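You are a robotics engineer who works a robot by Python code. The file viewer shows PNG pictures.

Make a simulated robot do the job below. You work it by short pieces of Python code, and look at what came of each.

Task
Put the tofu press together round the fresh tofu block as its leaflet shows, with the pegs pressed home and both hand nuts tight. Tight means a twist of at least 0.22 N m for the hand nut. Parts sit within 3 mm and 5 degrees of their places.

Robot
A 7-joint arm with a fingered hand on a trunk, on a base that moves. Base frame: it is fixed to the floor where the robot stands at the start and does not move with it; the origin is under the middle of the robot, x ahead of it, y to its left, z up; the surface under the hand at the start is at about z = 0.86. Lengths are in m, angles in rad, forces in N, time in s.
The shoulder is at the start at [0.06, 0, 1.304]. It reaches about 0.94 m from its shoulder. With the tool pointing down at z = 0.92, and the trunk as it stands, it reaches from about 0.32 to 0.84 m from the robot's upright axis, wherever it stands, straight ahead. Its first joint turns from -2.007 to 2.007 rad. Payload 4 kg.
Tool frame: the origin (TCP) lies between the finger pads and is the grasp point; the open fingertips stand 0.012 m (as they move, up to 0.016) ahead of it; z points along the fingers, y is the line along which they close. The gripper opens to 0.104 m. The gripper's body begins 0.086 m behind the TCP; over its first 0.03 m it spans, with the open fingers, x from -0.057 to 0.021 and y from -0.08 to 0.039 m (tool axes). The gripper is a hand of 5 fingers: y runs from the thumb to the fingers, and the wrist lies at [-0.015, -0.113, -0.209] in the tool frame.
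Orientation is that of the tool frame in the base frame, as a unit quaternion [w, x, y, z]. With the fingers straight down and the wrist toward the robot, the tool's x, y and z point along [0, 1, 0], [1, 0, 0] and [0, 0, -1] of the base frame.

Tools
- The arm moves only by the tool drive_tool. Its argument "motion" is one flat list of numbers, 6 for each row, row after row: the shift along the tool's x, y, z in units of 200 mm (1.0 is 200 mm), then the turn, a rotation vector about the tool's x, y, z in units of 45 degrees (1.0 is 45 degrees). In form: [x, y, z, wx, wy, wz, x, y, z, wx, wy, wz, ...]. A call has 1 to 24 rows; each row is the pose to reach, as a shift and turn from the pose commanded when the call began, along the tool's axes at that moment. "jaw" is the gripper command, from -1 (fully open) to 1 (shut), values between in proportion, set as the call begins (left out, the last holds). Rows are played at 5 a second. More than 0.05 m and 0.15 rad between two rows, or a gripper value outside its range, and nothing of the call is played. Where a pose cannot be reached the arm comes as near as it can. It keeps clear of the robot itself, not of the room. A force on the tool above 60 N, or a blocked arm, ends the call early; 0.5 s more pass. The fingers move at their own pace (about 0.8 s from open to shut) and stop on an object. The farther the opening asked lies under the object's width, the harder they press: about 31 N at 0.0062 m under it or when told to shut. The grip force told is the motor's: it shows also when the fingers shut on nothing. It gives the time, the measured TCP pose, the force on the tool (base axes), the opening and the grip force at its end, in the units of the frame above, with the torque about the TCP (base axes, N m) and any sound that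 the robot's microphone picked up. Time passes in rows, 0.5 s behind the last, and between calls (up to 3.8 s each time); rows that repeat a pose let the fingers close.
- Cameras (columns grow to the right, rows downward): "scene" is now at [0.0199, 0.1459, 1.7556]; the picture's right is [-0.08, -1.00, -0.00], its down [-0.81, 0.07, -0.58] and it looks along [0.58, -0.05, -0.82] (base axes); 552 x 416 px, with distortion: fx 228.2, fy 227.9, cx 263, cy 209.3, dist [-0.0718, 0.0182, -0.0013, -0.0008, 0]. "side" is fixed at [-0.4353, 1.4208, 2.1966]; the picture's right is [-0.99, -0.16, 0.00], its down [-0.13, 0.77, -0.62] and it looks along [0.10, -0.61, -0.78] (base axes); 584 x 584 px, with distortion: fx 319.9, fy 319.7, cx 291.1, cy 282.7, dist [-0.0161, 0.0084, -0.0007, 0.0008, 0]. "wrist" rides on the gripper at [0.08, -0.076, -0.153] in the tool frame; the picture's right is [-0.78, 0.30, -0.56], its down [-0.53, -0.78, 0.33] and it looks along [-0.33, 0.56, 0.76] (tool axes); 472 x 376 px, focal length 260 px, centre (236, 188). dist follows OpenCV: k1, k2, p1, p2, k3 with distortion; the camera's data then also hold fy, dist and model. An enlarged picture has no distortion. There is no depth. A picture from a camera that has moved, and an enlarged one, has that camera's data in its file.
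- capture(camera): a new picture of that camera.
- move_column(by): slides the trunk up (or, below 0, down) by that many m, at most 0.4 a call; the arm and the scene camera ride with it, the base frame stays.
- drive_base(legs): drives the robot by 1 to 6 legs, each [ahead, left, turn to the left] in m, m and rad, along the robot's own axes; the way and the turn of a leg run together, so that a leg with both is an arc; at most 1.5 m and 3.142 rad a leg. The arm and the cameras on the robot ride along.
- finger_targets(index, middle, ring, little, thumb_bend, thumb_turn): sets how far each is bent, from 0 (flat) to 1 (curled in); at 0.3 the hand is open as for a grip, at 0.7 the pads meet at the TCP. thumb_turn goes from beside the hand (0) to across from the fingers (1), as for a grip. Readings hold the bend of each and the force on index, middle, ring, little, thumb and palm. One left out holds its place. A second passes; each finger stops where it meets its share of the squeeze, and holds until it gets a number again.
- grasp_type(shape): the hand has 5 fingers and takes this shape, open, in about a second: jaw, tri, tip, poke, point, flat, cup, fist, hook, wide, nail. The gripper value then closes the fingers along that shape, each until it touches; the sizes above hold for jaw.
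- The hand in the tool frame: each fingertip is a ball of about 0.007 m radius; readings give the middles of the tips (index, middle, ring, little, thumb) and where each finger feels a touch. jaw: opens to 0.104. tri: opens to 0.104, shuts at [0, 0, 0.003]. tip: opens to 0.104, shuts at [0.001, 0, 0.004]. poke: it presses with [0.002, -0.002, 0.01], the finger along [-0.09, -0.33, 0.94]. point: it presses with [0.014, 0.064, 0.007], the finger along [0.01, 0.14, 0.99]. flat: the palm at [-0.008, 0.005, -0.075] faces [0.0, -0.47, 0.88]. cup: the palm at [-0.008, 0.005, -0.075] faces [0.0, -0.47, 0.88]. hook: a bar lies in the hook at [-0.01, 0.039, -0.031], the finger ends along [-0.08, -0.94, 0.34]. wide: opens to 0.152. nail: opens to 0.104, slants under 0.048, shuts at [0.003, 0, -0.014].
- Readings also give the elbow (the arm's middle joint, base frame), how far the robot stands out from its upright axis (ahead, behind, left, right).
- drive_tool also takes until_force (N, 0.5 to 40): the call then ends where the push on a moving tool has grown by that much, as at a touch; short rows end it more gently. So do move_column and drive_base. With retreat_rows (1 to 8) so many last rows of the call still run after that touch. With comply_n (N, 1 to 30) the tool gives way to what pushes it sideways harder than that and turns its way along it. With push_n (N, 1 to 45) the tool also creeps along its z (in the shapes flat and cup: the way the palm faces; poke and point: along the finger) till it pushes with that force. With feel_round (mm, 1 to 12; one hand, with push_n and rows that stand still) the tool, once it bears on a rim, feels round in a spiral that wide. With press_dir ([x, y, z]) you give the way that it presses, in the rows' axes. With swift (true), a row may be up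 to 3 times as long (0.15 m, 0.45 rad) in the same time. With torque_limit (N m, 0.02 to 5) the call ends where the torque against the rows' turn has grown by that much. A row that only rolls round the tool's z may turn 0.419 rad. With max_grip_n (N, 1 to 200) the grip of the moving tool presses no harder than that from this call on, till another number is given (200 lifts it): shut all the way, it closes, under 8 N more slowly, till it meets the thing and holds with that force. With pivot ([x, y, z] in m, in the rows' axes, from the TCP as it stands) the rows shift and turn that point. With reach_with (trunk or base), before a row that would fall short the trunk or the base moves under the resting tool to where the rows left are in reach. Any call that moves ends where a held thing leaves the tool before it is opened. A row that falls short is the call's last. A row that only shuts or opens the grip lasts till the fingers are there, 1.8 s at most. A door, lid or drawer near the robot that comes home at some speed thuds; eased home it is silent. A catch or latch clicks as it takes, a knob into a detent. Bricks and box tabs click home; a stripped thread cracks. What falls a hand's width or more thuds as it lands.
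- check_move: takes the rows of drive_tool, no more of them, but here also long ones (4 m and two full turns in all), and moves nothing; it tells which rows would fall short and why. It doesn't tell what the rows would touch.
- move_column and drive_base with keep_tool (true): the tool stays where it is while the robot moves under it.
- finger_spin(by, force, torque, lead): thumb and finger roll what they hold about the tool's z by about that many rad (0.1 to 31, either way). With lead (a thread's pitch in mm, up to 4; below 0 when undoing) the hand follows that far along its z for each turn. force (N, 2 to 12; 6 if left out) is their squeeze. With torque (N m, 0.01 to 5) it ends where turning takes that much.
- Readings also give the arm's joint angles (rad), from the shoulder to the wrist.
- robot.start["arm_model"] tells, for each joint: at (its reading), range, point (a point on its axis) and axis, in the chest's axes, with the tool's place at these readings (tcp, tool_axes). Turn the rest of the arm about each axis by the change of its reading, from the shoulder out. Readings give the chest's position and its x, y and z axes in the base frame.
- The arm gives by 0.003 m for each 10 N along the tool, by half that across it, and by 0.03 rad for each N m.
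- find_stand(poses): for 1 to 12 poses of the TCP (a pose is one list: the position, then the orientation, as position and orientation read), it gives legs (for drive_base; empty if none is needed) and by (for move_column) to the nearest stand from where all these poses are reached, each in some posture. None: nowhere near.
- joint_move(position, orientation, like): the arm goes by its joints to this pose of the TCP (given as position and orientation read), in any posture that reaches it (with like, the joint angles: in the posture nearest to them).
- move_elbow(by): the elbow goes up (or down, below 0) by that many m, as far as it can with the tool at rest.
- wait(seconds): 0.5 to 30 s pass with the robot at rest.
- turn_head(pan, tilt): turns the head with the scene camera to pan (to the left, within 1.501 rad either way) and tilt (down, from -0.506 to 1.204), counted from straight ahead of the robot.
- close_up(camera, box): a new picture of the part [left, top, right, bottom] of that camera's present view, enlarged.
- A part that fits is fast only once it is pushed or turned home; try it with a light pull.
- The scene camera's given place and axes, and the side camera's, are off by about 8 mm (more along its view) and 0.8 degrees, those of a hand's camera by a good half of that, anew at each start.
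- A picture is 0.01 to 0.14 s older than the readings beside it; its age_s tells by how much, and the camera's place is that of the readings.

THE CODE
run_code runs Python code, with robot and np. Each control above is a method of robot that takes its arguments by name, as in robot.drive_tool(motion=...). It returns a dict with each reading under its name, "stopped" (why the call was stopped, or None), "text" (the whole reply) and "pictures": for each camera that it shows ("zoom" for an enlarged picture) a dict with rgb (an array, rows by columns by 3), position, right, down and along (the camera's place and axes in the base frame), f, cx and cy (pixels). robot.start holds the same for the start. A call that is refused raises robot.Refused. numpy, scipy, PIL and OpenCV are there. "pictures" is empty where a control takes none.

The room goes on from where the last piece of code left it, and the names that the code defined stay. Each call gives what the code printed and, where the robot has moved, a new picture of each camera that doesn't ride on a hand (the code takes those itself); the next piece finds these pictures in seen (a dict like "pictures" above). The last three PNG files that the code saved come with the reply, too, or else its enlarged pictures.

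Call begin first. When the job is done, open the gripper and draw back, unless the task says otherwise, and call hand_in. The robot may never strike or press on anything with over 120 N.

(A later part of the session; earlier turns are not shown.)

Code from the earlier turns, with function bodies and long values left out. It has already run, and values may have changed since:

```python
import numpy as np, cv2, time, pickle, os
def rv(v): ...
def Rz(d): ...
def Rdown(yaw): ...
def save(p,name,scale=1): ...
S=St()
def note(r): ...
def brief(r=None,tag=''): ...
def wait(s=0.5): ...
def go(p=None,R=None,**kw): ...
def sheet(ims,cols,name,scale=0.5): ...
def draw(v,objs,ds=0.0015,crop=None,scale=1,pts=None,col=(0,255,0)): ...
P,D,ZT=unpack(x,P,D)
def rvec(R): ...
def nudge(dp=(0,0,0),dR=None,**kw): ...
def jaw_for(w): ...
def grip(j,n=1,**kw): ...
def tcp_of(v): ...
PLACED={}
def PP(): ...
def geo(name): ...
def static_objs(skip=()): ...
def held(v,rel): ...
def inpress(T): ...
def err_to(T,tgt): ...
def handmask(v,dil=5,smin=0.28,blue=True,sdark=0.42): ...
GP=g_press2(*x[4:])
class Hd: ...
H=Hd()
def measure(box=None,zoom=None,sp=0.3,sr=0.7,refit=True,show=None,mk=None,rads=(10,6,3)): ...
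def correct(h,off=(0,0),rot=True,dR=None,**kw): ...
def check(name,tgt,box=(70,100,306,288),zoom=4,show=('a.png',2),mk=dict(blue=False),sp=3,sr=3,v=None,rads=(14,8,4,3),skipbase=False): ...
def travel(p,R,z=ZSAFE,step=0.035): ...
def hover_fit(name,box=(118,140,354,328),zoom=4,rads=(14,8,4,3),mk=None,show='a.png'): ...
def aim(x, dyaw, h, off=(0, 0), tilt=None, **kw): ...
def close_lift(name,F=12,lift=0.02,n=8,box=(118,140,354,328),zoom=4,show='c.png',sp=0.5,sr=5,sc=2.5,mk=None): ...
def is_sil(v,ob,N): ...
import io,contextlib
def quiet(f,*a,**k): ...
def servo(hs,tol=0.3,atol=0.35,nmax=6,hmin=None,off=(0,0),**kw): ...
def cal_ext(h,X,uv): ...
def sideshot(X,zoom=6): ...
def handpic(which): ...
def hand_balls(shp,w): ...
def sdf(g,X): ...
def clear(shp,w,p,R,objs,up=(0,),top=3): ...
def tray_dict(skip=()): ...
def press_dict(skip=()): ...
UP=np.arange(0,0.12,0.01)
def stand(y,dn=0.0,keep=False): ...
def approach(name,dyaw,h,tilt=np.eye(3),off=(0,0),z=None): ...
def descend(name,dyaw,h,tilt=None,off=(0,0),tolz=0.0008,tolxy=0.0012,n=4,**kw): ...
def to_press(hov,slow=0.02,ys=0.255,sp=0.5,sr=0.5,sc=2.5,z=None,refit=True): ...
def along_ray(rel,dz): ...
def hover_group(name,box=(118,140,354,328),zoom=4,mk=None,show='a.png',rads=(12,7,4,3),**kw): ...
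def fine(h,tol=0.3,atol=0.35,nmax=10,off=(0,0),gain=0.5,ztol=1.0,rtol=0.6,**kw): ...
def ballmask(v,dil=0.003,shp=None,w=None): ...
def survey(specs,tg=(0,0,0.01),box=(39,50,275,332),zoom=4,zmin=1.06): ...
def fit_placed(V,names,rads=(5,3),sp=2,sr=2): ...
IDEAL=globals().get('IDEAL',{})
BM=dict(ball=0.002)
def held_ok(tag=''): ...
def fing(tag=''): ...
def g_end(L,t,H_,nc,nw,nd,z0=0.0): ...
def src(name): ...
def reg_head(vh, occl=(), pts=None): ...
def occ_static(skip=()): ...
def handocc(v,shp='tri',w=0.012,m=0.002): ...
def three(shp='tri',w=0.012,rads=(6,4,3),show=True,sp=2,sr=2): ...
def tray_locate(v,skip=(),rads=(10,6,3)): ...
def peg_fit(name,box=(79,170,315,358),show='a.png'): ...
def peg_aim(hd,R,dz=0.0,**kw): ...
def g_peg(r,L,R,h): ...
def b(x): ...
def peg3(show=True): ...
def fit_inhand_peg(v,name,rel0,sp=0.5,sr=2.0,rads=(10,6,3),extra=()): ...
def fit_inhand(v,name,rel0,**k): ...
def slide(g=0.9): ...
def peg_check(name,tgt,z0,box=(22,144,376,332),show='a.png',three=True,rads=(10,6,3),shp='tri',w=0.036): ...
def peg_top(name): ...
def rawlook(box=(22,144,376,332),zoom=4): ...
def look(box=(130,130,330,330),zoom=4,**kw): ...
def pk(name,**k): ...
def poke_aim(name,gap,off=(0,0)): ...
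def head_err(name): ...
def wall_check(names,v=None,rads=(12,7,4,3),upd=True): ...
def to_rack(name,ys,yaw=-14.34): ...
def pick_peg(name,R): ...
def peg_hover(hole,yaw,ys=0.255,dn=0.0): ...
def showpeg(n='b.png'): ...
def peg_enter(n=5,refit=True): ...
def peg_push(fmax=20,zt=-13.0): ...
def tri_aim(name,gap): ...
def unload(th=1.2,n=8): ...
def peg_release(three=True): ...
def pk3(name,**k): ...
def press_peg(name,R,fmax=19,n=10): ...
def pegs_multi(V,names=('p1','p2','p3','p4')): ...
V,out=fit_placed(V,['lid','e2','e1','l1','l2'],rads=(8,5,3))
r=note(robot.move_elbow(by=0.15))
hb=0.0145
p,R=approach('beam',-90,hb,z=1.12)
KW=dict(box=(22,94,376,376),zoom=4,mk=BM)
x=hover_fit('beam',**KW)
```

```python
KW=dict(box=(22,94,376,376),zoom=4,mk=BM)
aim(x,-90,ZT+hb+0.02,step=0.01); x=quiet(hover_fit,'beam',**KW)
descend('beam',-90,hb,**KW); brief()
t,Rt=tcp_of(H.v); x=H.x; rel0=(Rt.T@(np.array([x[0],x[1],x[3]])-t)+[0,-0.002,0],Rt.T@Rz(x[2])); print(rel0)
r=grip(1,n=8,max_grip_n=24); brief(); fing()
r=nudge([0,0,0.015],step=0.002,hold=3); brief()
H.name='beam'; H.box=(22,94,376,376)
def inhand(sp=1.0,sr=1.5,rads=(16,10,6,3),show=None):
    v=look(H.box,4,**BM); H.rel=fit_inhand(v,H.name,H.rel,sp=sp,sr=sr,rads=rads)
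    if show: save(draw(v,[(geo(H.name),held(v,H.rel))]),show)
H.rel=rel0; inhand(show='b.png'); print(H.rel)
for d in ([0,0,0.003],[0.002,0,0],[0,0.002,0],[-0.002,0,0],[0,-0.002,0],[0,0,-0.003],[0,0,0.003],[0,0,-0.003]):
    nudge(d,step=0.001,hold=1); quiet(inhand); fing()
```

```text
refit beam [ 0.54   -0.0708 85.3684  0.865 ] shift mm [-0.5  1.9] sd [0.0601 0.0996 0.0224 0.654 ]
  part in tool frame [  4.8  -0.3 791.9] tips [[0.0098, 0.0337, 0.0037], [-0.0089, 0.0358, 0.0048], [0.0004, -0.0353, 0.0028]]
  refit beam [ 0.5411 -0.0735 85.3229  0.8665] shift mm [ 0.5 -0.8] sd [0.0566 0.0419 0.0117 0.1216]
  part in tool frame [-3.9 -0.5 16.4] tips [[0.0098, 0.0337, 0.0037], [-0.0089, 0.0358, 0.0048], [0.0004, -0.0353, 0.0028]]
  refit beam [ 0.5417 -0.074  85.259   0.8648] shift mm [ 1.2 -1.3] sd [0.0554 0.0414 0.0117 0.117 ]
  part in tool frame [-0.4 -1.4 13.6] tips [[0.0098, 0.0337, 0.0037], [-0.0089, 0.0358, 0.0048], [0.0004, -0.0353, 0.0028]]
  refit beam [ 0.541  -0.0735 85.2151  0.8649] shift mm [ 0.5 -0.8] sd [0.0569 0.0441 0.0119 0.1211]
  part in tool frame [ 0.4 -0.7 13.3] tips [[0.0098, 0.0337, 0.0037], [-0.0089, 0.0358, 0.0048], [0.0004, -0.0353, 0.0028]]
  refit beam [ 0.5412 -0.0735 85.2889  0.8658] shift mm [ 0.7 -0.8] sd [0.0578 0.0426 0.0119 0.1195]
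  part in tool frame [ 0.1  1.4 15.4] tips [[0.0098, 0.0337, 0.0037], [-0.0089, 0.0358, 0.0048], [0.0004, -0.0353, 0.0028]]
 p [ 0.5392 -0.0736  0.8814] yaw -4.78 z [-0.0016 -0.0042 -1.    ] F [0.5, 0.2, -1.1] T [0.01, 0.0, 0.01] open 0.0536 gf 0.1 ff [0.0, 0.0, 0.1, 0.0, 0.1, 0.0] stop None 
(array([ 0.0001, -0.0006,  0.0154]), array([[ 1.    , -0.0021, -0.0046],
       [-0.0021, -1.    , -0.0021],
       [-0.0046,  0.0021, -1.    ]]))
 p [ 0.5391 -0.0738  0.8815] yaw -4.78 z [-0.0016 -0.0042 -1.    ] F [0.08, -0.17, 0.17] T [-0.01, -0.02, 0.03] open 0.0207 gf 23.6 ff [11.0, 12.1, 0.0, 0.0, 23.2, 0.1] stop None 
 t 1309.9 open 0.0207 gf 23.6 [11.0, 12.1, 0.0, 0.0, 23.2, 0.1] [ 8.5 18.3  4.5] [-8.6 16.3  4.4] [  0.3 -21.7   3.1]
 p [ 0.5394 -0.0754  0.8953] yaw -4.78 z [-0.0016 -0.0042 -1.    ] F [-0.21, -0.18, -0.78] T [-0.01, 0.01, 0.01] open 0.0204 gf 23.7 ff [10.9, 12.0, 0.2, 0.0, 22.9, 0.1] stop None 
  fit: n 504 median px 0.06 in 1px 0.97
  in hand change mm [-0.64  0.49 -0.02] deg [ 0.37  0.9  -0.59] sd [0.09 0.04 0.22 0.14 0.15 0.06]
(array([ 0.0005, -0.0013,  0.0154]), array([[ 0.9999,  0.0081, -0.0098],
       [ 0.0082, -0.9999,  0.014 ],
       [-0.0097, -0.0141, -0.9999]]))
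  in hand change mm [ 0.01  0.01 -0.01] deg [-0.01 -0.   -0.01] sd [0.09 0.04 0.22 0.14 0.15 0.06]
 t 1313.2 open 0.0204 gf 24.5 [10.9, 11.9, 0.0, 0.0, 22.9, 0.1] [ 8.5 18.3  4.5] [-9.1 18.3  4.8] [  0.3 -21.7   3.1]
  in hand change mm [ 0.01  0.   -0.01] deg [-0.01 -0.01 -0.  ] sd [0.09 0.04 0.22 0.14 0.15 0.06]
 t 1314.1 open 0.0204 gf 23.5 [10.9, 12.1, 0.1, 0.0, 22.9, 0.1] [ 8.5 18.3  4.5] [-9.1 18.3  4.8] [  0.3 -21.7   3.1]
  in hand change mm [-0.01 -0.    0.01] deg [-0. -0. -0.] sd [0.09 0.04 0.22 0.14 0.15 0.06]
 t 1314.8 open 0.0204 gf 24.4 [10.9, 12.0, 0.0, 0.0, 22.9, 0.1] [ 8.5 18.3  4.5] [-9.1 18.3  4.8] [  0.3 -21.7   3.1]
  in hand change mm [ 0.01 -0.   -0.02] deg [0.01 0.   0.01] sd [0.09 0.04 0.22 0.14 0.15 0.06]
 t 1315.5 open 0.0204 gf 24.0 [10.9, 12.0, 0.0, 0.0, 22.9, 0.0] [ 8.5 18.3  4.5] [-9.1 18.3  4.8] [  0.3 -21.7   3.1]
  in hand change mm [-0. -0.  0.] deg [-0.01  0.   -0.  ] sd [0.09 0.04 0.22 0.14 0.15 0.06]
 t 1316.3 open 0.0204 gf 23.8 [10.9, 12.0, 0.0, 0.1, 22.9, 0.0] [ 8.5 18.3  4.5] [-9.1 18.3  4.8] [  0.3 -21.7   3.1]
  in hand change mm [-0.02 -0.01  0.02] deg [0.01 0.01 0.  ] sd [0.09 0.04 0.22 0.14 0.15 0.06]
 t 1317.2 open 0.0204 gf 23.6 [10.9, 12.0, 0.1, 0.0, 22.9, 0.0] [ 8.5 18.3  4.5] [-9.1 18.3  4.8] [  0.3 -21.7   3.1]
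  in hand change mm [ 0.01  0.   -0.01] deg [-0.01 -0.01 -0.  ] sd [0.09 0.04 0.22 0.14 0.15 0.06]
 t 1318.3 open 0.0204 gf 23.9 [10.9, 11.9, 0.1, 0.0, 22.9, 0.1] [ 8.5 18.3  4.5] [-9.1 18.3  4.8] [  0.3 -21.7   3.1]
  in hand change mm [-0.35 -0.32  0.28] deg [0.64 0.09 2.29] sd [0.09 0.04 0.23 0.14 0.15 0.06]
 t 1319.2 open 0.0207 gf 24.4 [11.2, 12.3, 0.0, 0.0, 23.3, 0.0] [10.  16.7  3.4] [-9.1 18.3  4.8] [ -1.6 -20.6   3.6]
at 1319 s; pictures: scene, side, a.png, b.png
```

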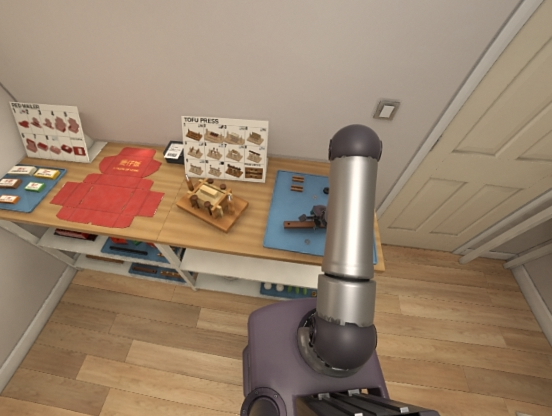

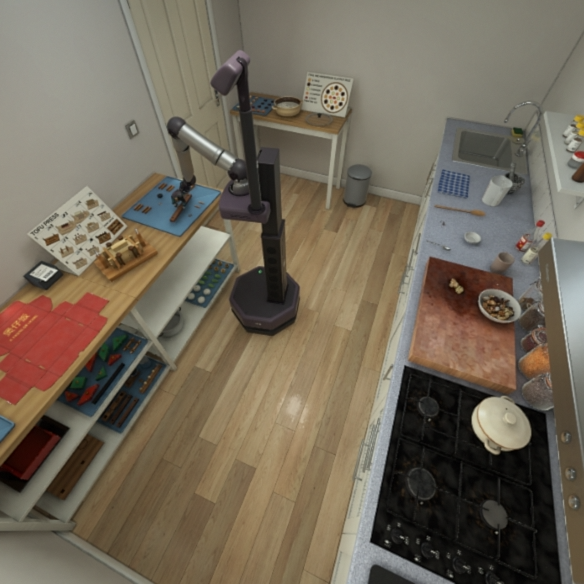

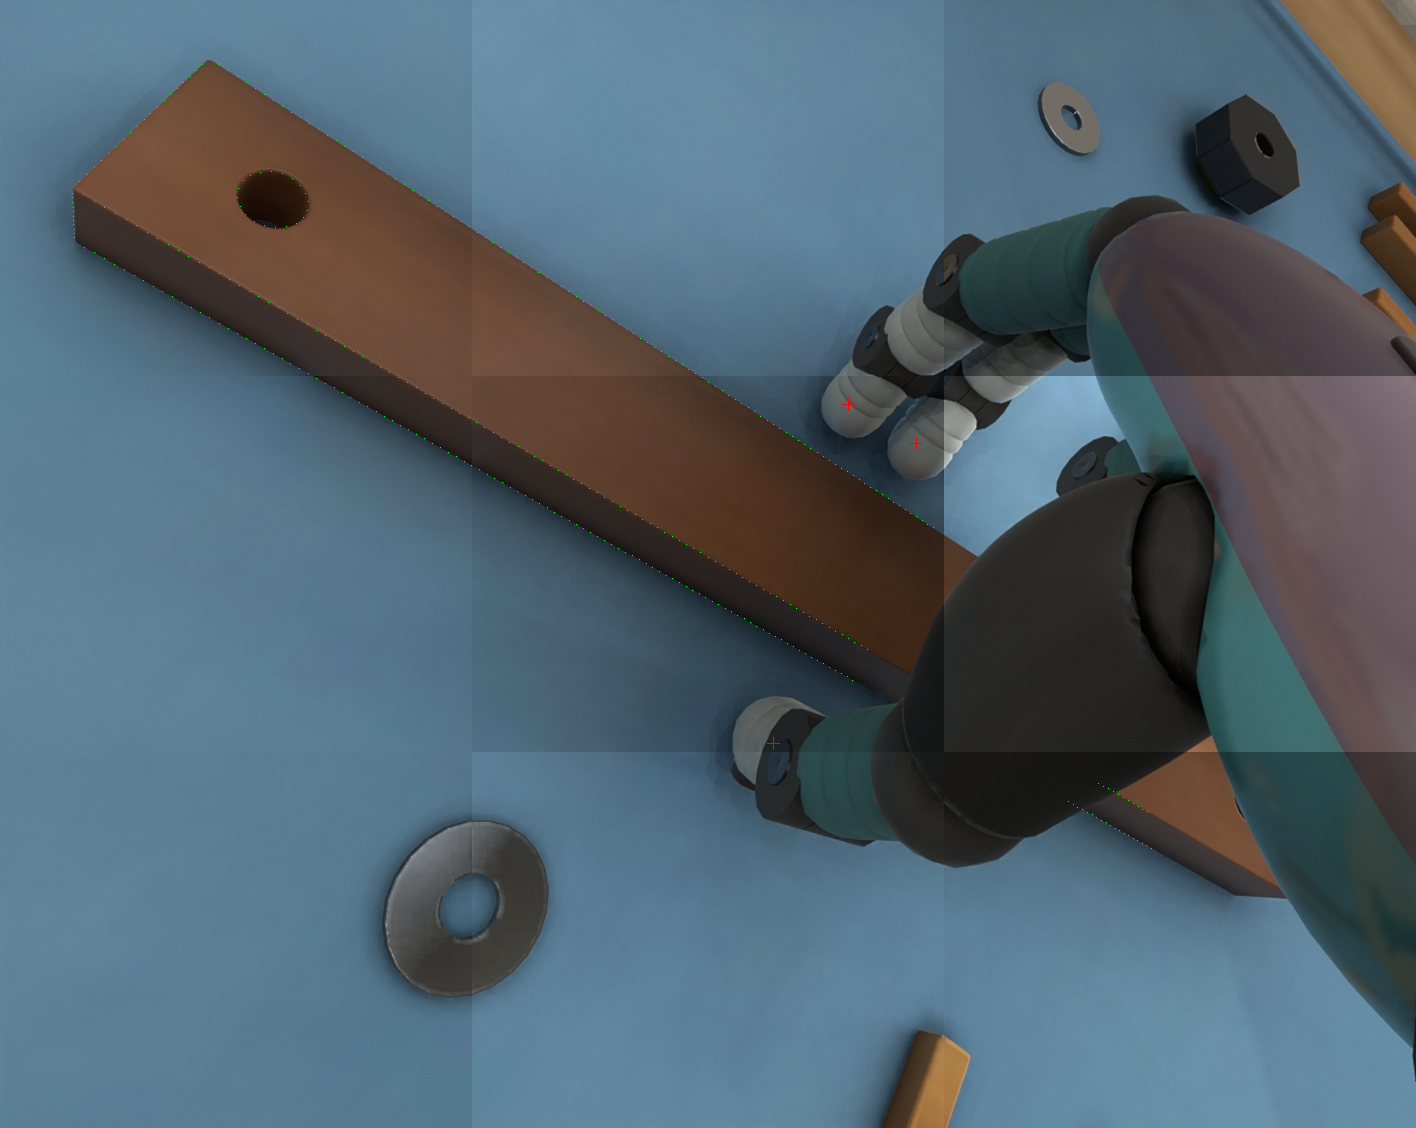

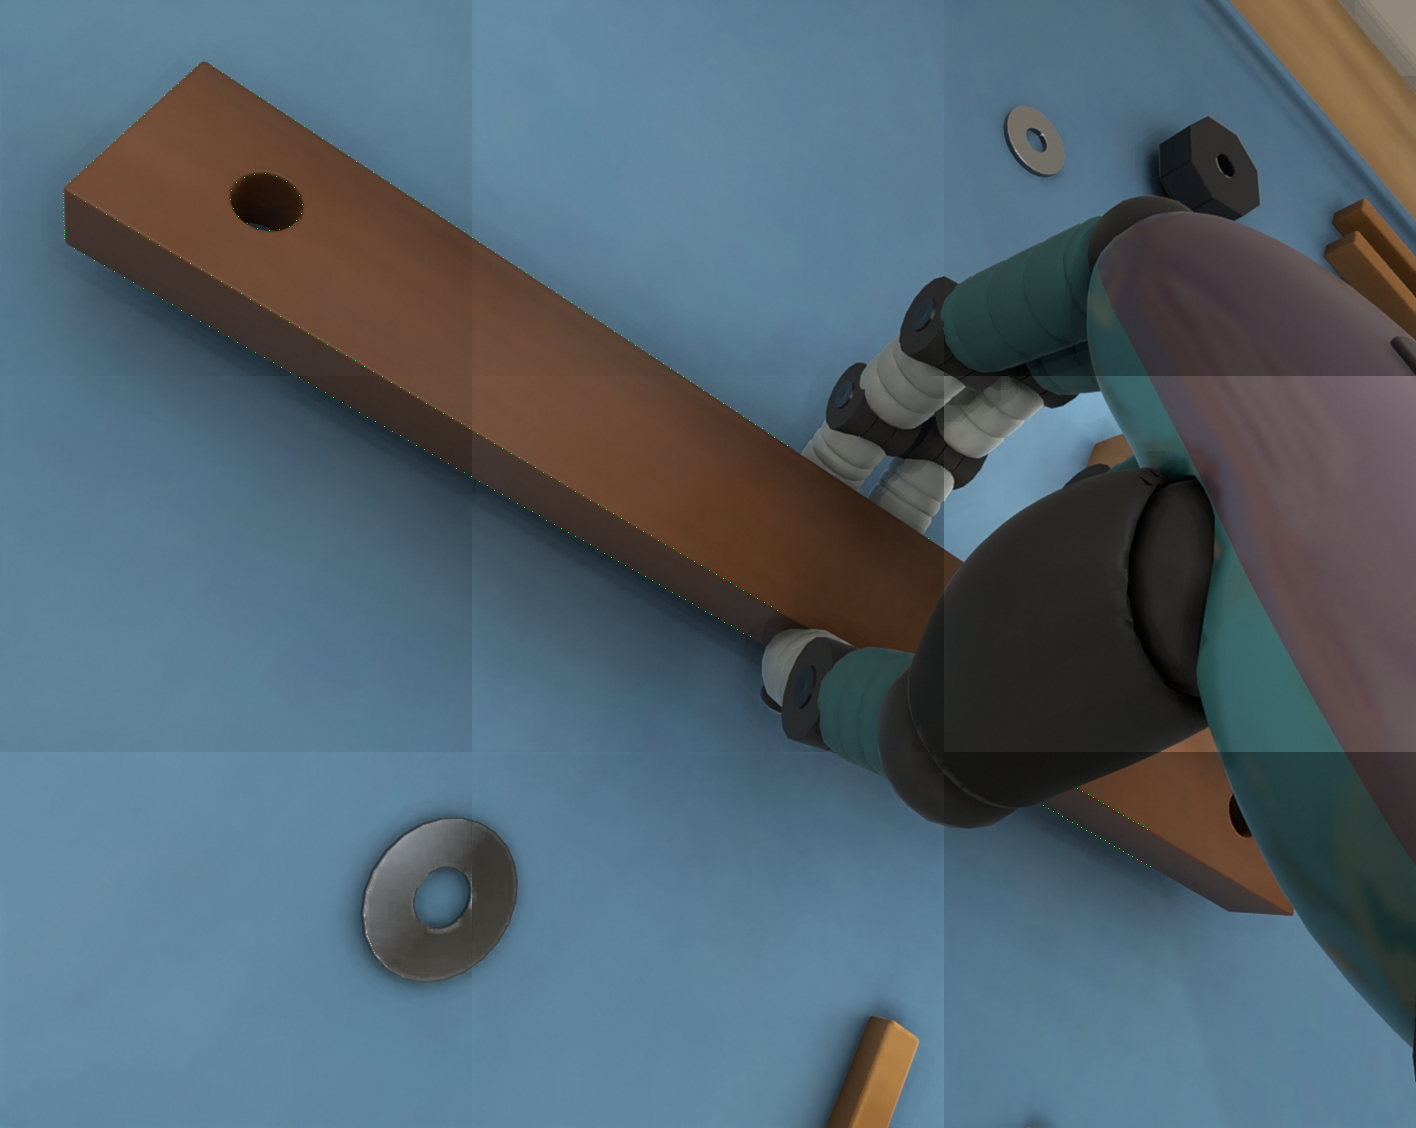

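```python
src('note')
try: print([l for l in S.log if l.get('stopped')][-3:])
except Exception as ex: print(ex, [a for a in dir(S) if not a.startswith('_')])
r=grip(1,n=4,max_grip_n=200); brief(); quiet(inhand)
H.box=(22,94,258,282)
for d in ([0,0,0.003],[0.002,0,0],[0,0.002,0],[-0.002,0,0],[0,-0.002,0],[0,0,-0.003],[0,0,0.003],[0,0,-0.003])*2:
    nudge(d,step=0.001,hold=1); b=io.StringIO()
    with contextlib.redirect_stdout(b): inhand()
    print(S.last['t'],b.getvalue().splitlines()[-1][:62],S.last['finger forces'],S.last['gripper_force'])
```

```text
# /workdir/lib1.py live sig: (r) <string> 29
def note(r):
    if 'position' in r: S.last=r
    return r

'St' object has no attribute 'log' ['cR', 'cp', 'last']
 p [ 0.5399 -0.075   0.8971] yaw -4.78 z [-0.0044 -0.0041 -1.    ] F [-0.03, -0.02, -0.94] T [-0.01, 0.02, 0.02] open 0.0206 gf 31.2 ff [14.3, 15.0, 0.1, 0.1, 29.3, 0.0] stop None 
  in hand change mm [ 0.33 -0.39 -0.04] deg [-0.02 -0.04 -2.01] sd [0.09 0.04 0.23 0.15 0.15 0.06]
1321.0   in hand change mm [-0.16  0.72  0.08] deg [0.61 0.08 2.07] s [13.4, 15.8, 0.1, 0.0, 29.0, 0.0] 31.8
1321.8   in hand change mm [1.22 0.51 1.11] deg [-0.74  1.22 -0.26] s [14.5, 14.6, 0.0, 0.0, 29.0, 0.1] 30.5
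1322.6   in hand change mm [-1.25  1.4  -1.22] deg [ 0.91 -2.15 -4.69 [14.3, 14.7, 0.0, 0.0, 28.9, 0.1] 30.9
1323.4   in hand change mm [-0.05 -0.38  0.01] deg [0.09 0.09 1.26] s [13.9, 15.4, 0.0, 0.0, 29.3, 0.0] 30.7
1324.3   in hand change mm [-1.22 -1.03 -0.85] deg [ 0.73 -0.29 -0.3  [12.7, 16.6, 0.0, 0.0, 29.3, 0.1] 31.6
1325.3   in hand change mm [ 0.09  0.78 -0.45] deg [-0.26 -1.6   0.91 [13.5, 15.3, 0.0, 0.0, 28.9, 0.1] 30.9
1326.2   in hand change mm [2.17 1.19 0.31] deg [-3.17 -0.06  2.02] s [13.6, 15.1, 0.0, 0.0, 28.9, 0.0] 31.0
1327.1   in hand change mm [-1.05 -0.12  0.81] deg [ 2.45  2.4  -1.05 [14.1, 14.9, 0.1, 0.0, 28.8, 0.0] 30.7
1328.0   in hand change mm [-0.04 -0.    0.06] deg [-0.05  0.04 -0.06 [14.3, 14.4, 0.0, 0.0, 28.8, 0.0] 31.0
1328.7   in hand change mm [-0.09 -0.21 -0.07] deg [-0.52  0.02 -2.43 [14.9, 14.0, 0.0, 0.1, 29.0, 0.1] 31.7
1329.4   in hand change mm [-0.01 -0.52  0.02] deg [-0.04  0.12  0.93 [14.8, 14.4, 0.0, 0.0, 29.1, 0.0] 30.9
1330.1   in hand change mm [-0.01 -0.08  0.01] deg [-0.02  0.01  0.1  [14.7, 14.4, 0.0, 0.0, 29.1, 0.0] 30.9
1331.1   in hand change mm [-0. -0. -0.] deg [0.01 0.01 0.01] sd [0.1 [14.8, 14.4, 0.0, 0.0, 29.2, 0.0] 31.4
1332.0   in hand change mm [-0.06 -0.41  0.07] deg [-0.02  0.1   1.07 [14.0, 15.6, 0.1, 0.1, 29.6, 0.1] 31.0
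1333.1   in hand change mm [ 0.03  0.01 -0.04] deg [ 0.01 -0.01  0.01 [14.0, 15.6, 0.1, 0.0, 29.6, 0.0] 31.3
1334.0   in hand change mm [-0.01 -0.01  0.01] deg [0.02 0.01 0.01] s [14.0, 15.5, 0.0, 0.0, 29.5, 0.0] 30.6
at 1334 s; pictures: scene, side, 3169_zoom.png, 3170_zoom.png, 3171_zoom.png
```

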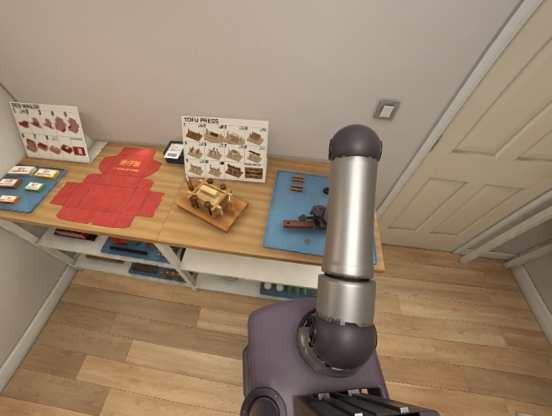

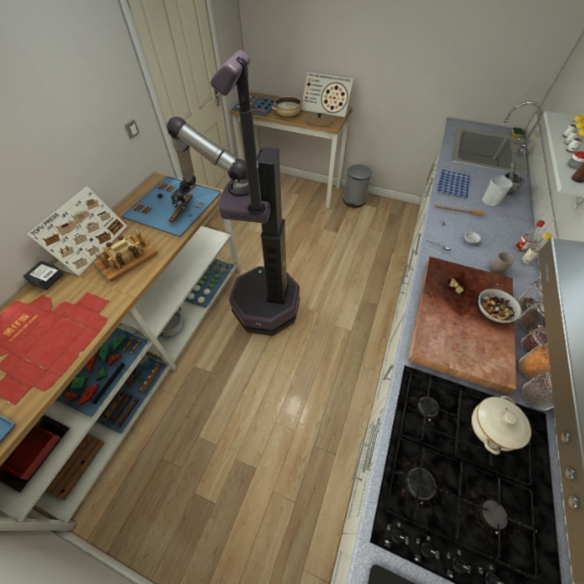

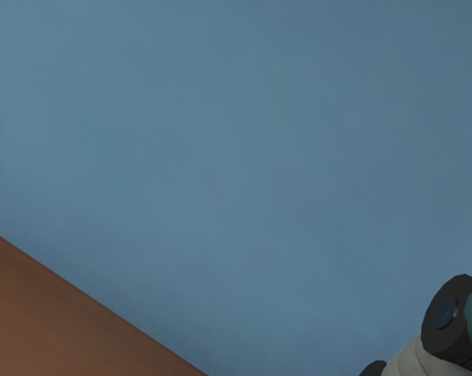

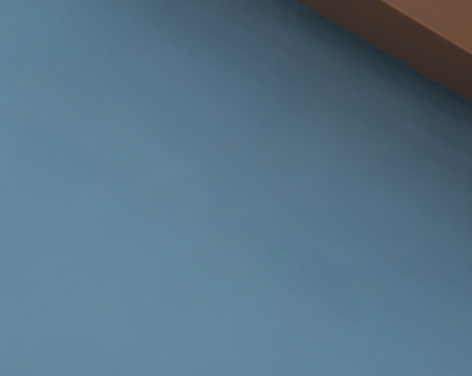

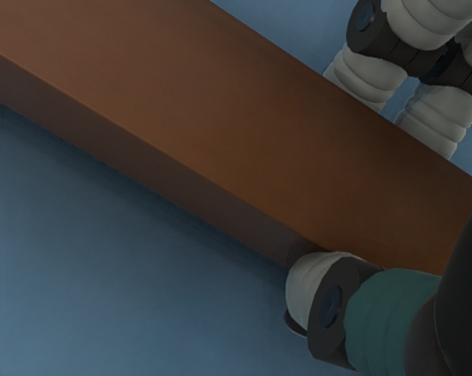

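```python
r=grip(1,n=4,max_grip_n=20); brief()
H.box=(22,94,376,376); quiet(inhand,sp=1,sr=2.5,rads=(24,16,10,6,3)); quiet(inhand,show='b.png'); print(H.rel)
r=go([S.cp[0],S.cp[1],1.11],step=0.015,hold=1); held_ok(); P.pop('beam')
H.tgt=(np.array([0,0,0.0945]),np.eye(3)); H.zoom=4; H.mk=BM
to_press(0.06,z=1.11,refit=False)
MK=dict(sp=0.7,sr=1.5,rads=(20,12,6,3))
quiet(measure,refit=True,**MK); quiet(measure,refit=True,**MK); held_ok(); print(S.last['elbow'])
save(draw(H.v,static_objs()+[(geo('beam'),H.T)]),'a.png')
```

```text
p [ 0.5393 -0.0744  0.8965] yaw -4.78 z [-0.0001 -0.0028 -1.    ] F [-0.09, 0.33, -1.05] T [0.03, -0.02, 0.01] open 0.0202 gf 20.4 ff [9.0, 10.5, 0.0, 0.1, 19.5, 0.0] stop None 
  in hand change mm [-0.05 -0.68 -0.15] deg [ 0.39 -0.27 -0.07] sd [0.09 0.04 0.22 0.14 0.15 0.06]
  in hand change mm [ 0.01 -0.   -0.02] deg [ 0.02 -0.    0.01] sd [0.09 0.04 0.22 0.14 0.15 0.06]
(array([ 0.001 , -0.0018,  0.0155]), array([[ 0.9995,  0.0096, -0.0296],
       [ 0.0099, -0.9999,  0.0109],
       [-0.0295, -0.0112, -0.9995]]))
 p [ 0.5385 -0.0749  1.0025] yaw -4.94 z [-0.0031 -0.0055 -1.    ] F [0.7, -0.5, -1.8] T [0.01, 0.0, 0.01] open 0.0207 gf 20.3 ff [8.7, 10.9, 0.0, 0.0, 19.6, 0.0] stop None 
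[0.6915 0.3796 1.0609] -33.60161714391036 [-0.0073 -0.0307 -0.9995]
  base at [0.062, 0.2537, 1.2758]
 p [0.6937 0.3797 1.1119] yaw -33.53 z [-0.0053 -0.0324 -0.9995] F [0.3, 0.3, -0.3] T [0.01, 0.0, 0.04] open 0.0208 gf 20.1 ff [8.7, 9.8, 0.0, 0.1, 18.8, 0.1] stop None 
[-0.55, 0.728, -0.26, 1.538, -0.668, 0.625, 1.456]
 p [0.6906 0.3776 1.0641] yaw -33.53 z [-0.0053 -0.0324 -0.9995] F [0.3, 0.2, -0.5] T [0.0, -0.01, 0.01] open 0.0205 gf 20.0 ff [8.4, 10.3, 0.0, 0.1, 18.7, 0.1] stop None 
[-0.567, 0.817, -0.284, 1.555, -0.717, 0.538, 1.559]
  PART err mm [ 0.08  0.22 61.27] deg [-0.08  0.18  0.02] | tcp [0.6914 0.3798 1.0622] cmd [0.6905 0.3783 1.0616]
  in hand change mm [-0.46 -0.63 -0.16] deg [-0.04  0.51  1.16] sd [0.09 0.04 0.22 0.15 0.15 0.06]
  PART err mm [-0.71  0.25 61.11] deg [0.31 0.49 1.18] | tcp [0.6914 0.3798 1.0622] cmd [0.6905 0.3783 1.0616]
  in hand change mm [-0.   -0.   -0.01] deg [0.01 0.   0.  ] sd [0.09 0.04 0.22 0.15 0.15 0.06]
  PART err mm [-0.7   0.25 61.13] deg [0.32 0.48 1.18] | tcp [0.6914 0.3799 1.0622] cmd [0.6905 0.3783 1.0616]
 p [0.6906 0.3776 1.0641] yaw -33.53 z [-0.0053 -0.0324 -0.9995] F [0.3, 0.2, -0.5] T [0.0, -0.01, 0.01] open 0.0205 gf 20.0 ff [8.4, 10.3, 0.0, 0.1, 18.7, 0.1] stop None 
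[0.3366, 0.3919, 1.513]
at 1347 s; pictures: scene, side, b.png, a.png
```

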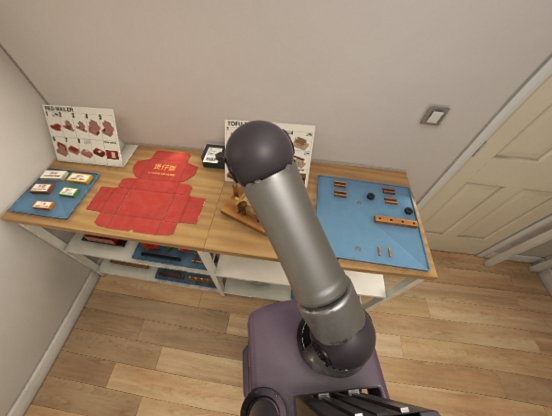

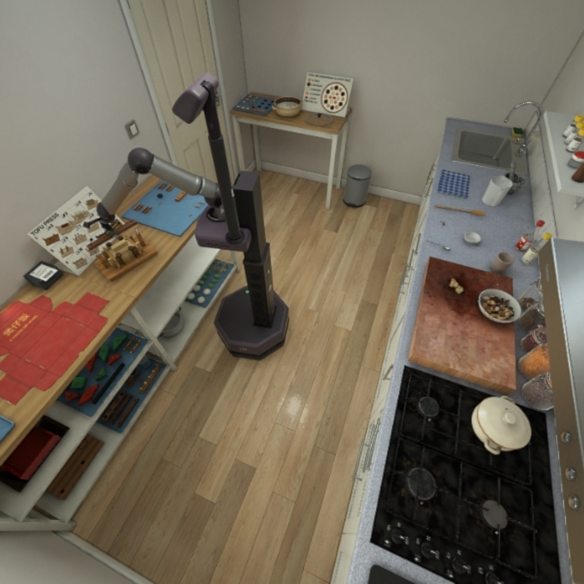

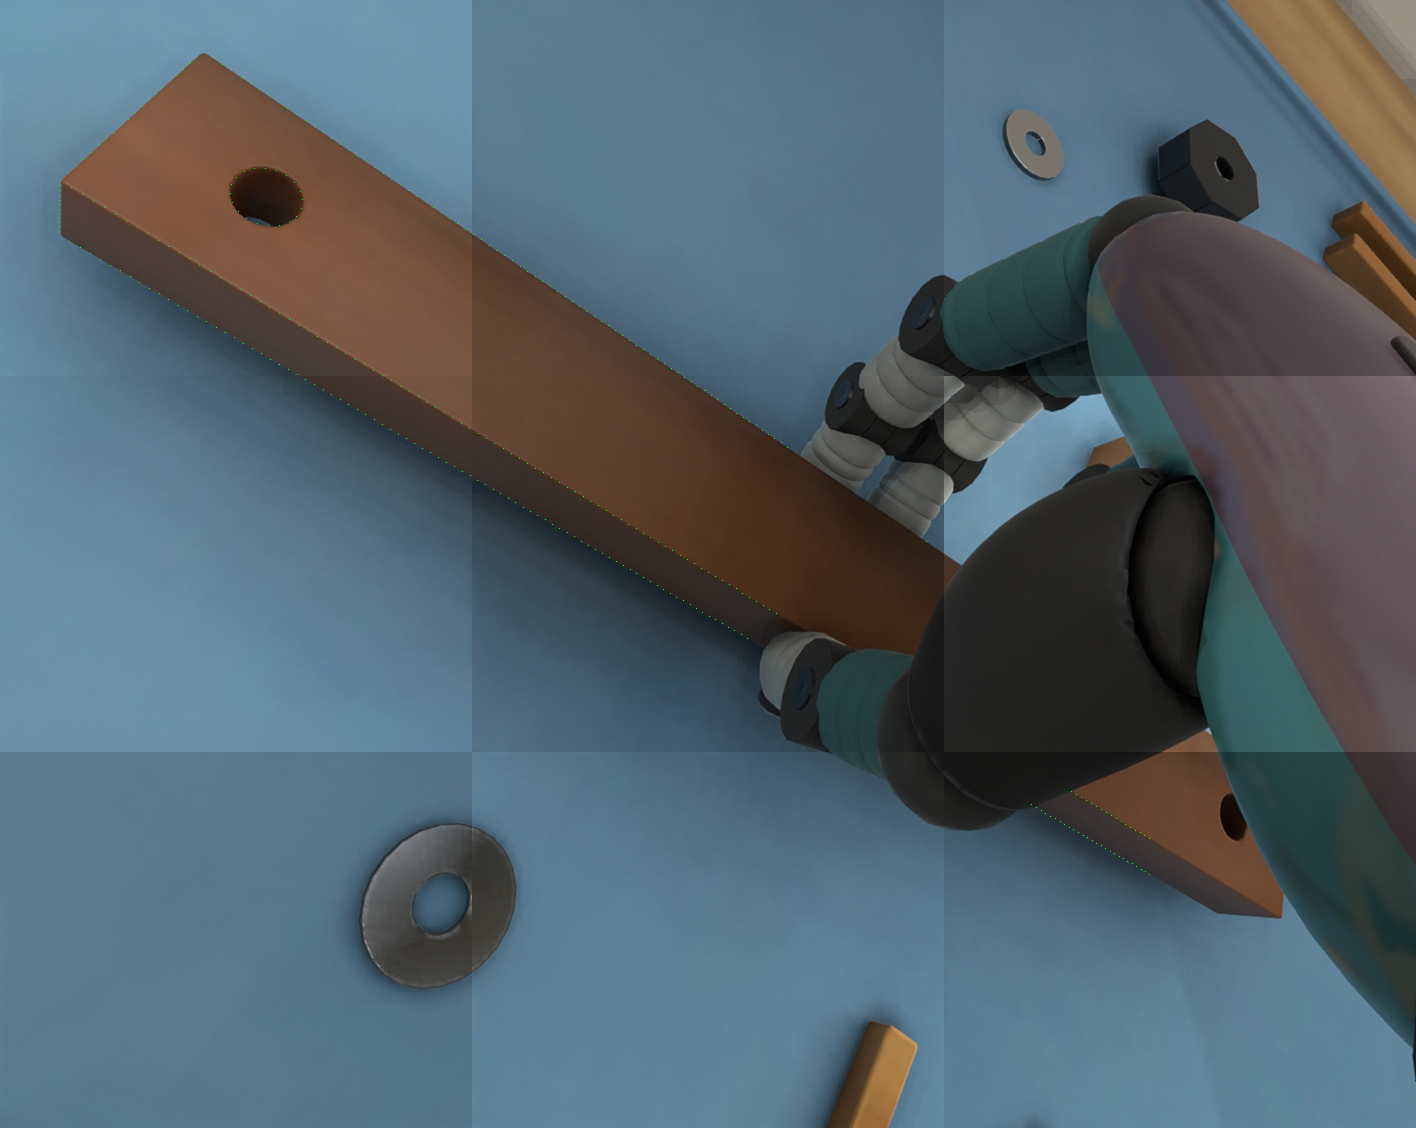

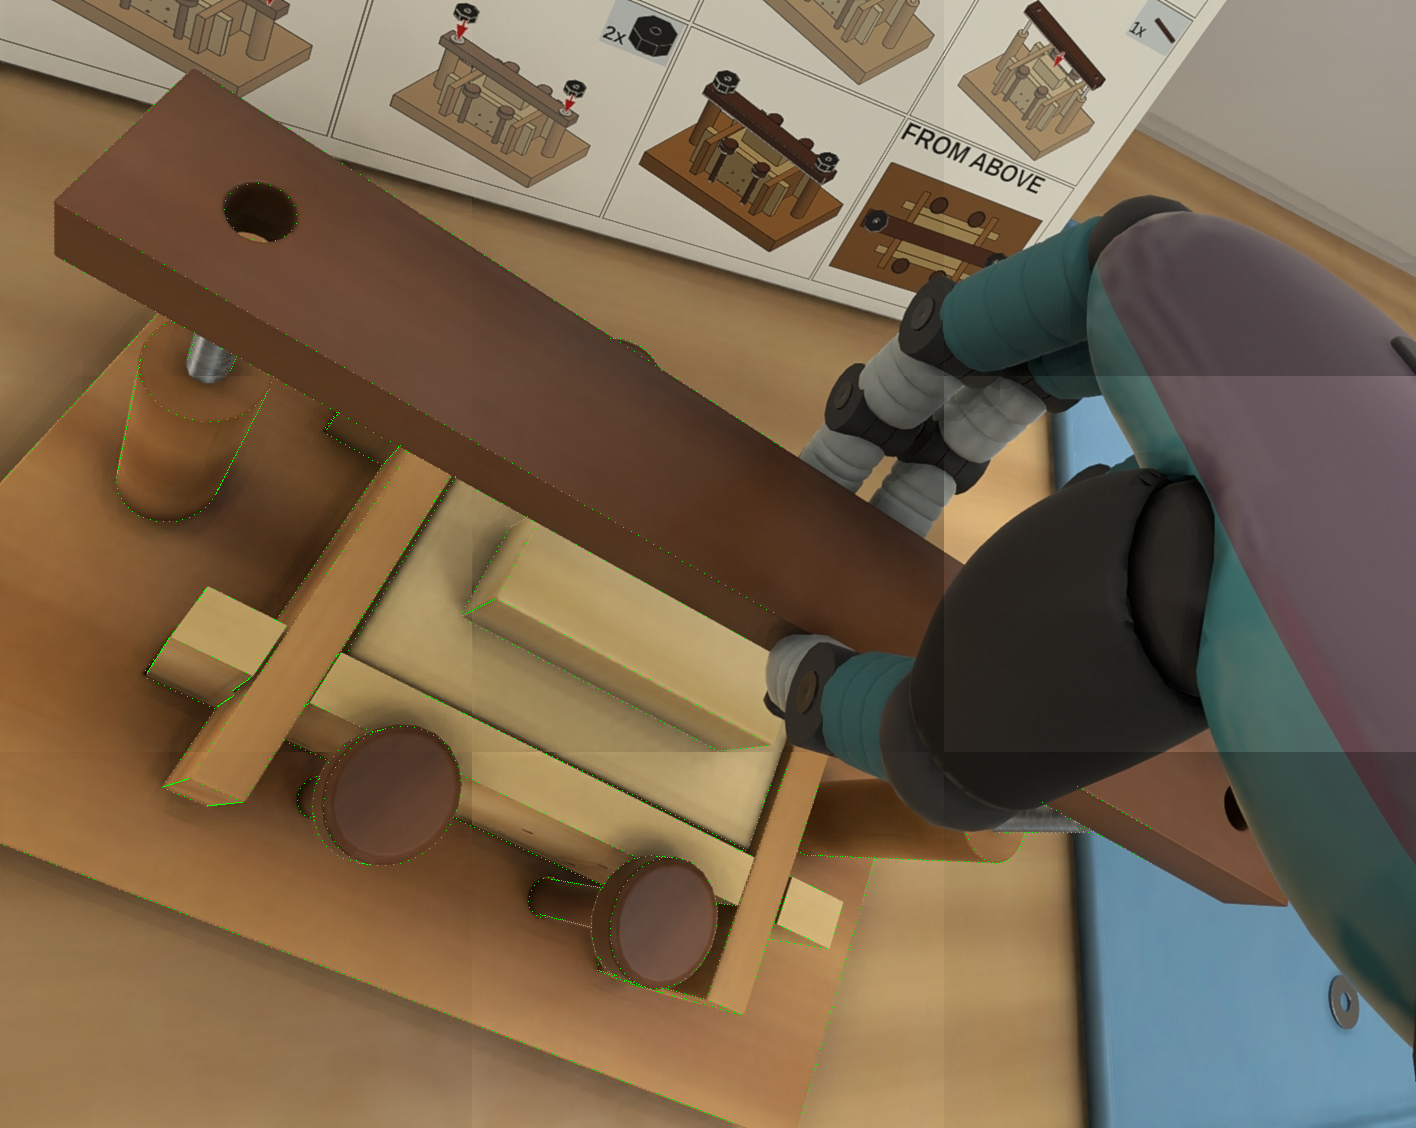

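```python
print(GP.cyl)
ZS=0.130
def holes():
    a,b=inpress(H.T); A=a+b@[0.115,0,0]-[0.115,0,ZS]; B=a+b@[-0.115,0,0]-[-0.115,0,ZS]; return A*1000,B*1000
def bmeas(rads=(20,12,6,3),tag=''):
    b=io.StringIO()
    with contextlib.redirect_stdout(b):
        r0=H.rel; measure(refit=True,sp=0.7,sr=1.5,rads=rads)
        tw=np.degrees(np.linalg.norm(rvec(H.rel[1]@r0[1].T)))
        if tw>0.5: H.rel=fit_inhand(H.v,'beam',H.rel,sp=0.7,sr=1.5,rads=(10,6,3),extra=occ_static()); H.T=held(H.v,H.rel); H.e=err_to(H.T,H.tgt)
    q=[l for l in b.getvalue().splitlines() if 'fit: n' in l][-1].split()[-1]
    A,B=holes(); print(tag,'A',A.round(2),'B',B.round(2),'rot',H.e[1].round(2),'tw %.2f'%tw,'q',q,'F',S.last.get('mean force',S.last['ft_force']))
    return A,B
def bmove(dA=(0,0,0),dBv=0.0,dBz=0.0,droll=0.0,**kw):
    # dA: shift of hole A (mm); dBv,dBz: shift of hole B in v and z
    dA=np.array(dA,float)/1000; yaw=(dA[1]-dBv/1000)/0.23; pitch=-(dA[2]-dBz/1000)/0.23; Rp=PP()[1]; dR=rv(Rp@np.array([np.radians(droll),pitch,yaw]))
    pA=H.T[0]+H.T[1]@[0.115,0,0]; t=tcp_of(H.v)[0]; dp=Rp@dA+(dR-np.eye(3))@(t-pA)
    kw.setdefault('step',0.002); kw.setdefault('hold',1); kw.setdefault('astep',0.02)
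    return nudge(dp,dR,**kw)
A,B=holes()
bmove([-A[0],-A[1],6-A[2]],-B[1],12.5-B[2],-H.e[1][0],step=0.004); A,B=bmeas()
def stage1(n=12,tol=0.35):
    A,B=holes()
    for i in range(n):
        if np.abs(A[:2]).max()<tol and abs(A[2]-2.8)<1.0 and B[2]-A[2]>4 and abs(B[1])<3: return True
        g=lambda e:-e*(0.85 if abs(e)>2 else 0.55)
        dz=g(A[2]-2.8) if abs(A[2]-2.8)>0.6 else 0; dBz=dz+(g(B[2]-A[2]-6.5) if abs(B[2]-A[2]-6.5)>2 else 0)
        dv=g(A[1]); dBv=g(B[1]) if abs(B[1])>1.5 else dv
        bmove([g(A[0]),dv,dz],dBv,dBz); A,B=bmeas()
    return False
ok=stage1(); print(ok)
save(draw(H.v,static_objs()+[(geo('beam'),H.T)]),'a.png')
```

```text
[(-0.115, 0, np.float64(0.01186713996467995), 0, np.float64(0.09451466650113631)), (-0.115, 0, np.float64(0.003927440151096893), np.float64(0.09451466650113631), np.float64(0.1292447966727941)), (0.115, 0, np.float64(0.01186713996467995), 0, np.float64(0.09451466650113631)), (0.115, 0, np.float64(0.003927440151096893), np.float64(0.09451466650113631), np.float64(0.1292447966727941))]
 A [ 1.01 -1.46  6.7 ] B [ 1.08 -0.72 12.11] rot [-0.23  1.35 -0.18] tw 0.36 q 0.94 F [-0.2, 0.9, -0.2]
 A [ 0.42 -0.32  2.51] B [0.49 0.4  7.88] rot [-0.22  1.34 -0.18] tw 0.02 q 0.95 F [-0.4, 0.6, -1.1]
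 A [-0.24  0.27  2.06] B [-0.18  0.94  7.25] rot [-0.22  1.29 -0.16] tw 0.01 q 0.95 F [-1.0, -0.1, -0.4]
True
at 1350 s; pictures: scene, side, a.png
```

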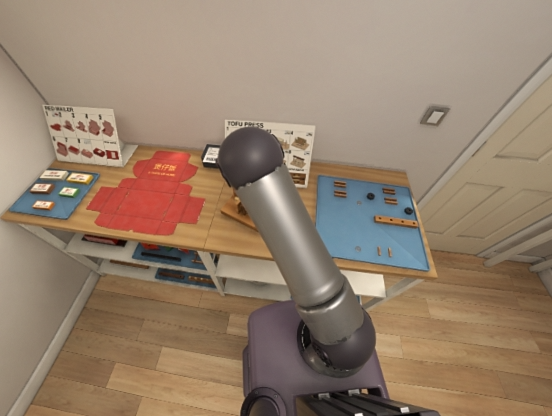

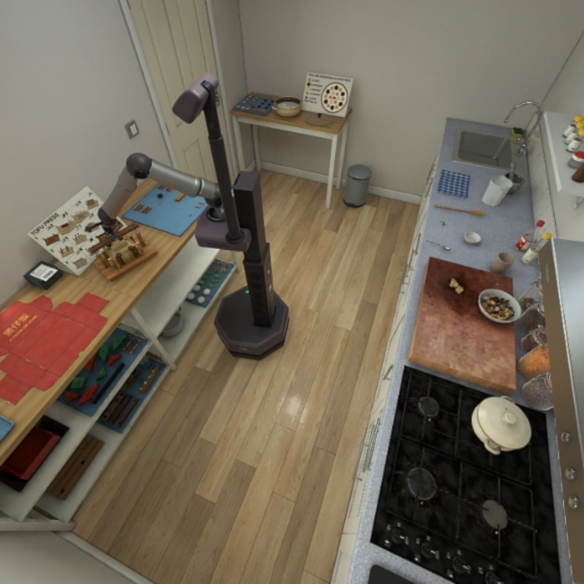

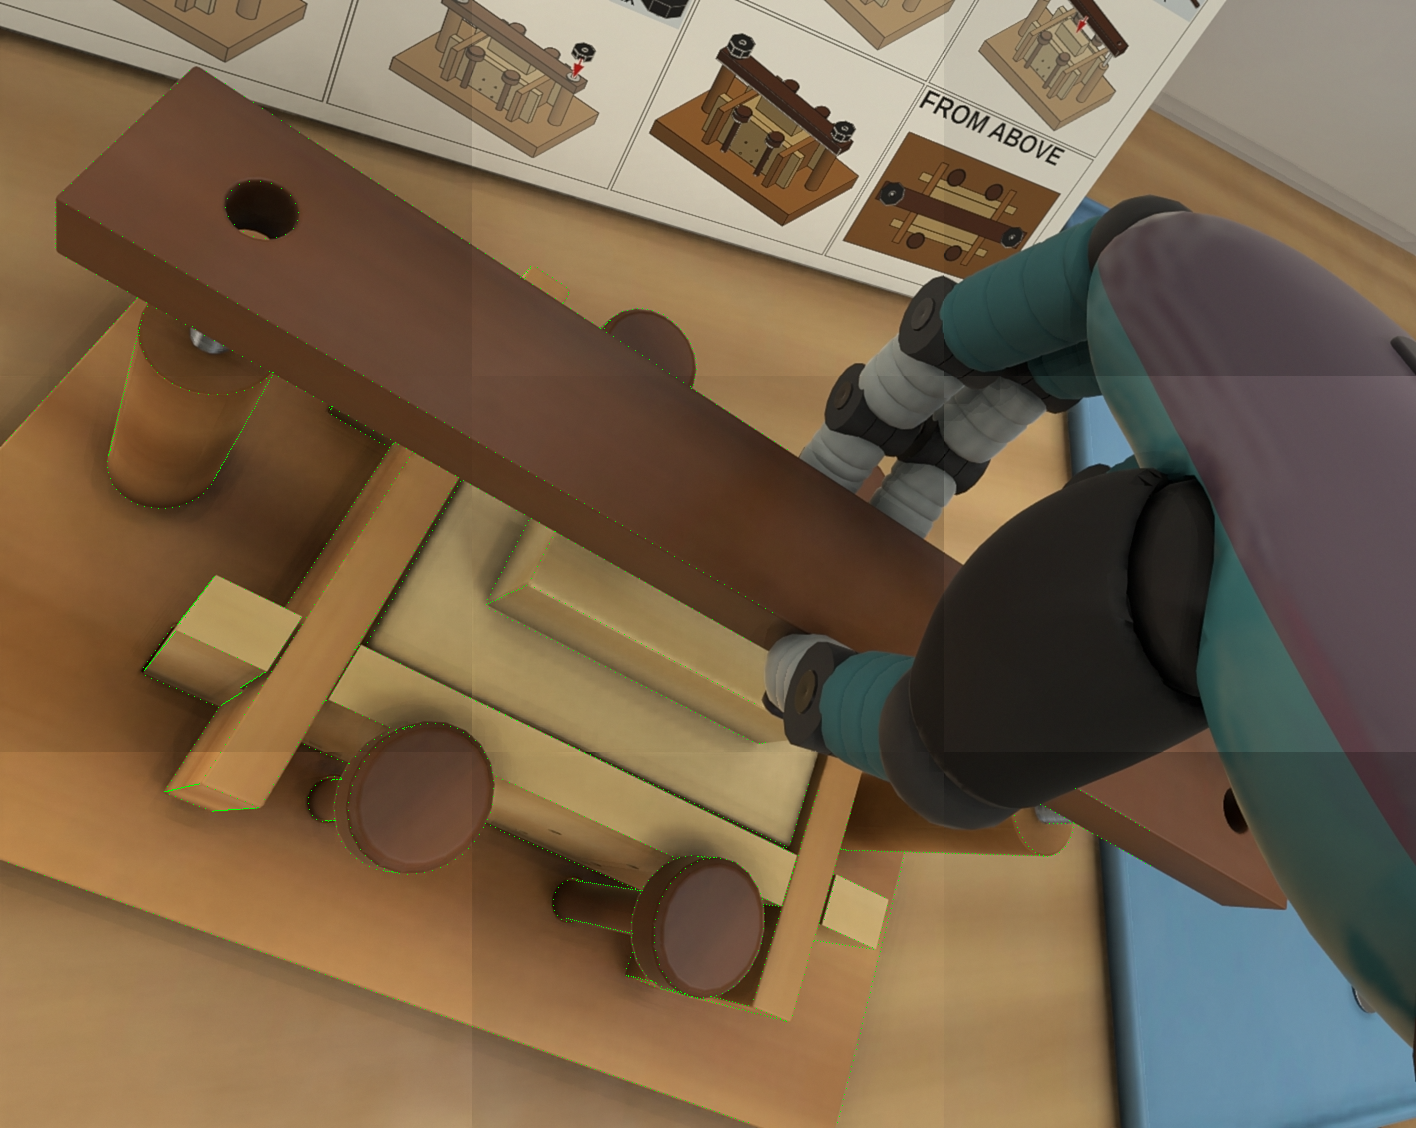

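```python
r=nudge([0,0,-0.005],step=0.001,until_force=2.5,hold=3); brief(); A,B=bmeas()
save(draw(H.v,static_objs()+[(geo('beam'),H.T)]),'a.png')
```

```text
p [0.6892 0.3792 1.0371] yaw -34.64 z [-0.0099 -0.0458 -0.9989] F [0.18, 0.3, -0.74] T [0.0, 0.0, 0.04] open 0.0213 gf 20.2 ff [8.9, 10.2, 0.0, 0.1, 19.1, 0.0] stop None 
 A [ 0.22 -0.8  -4.5 ] B [0.36 2.9  2.66] rot [-0.46  1.79 -0.91] tw 0.90 q 0.94 F [0.18, 0.3, -0.74]
at 1352 s; pictures: scene, side, a.png
```

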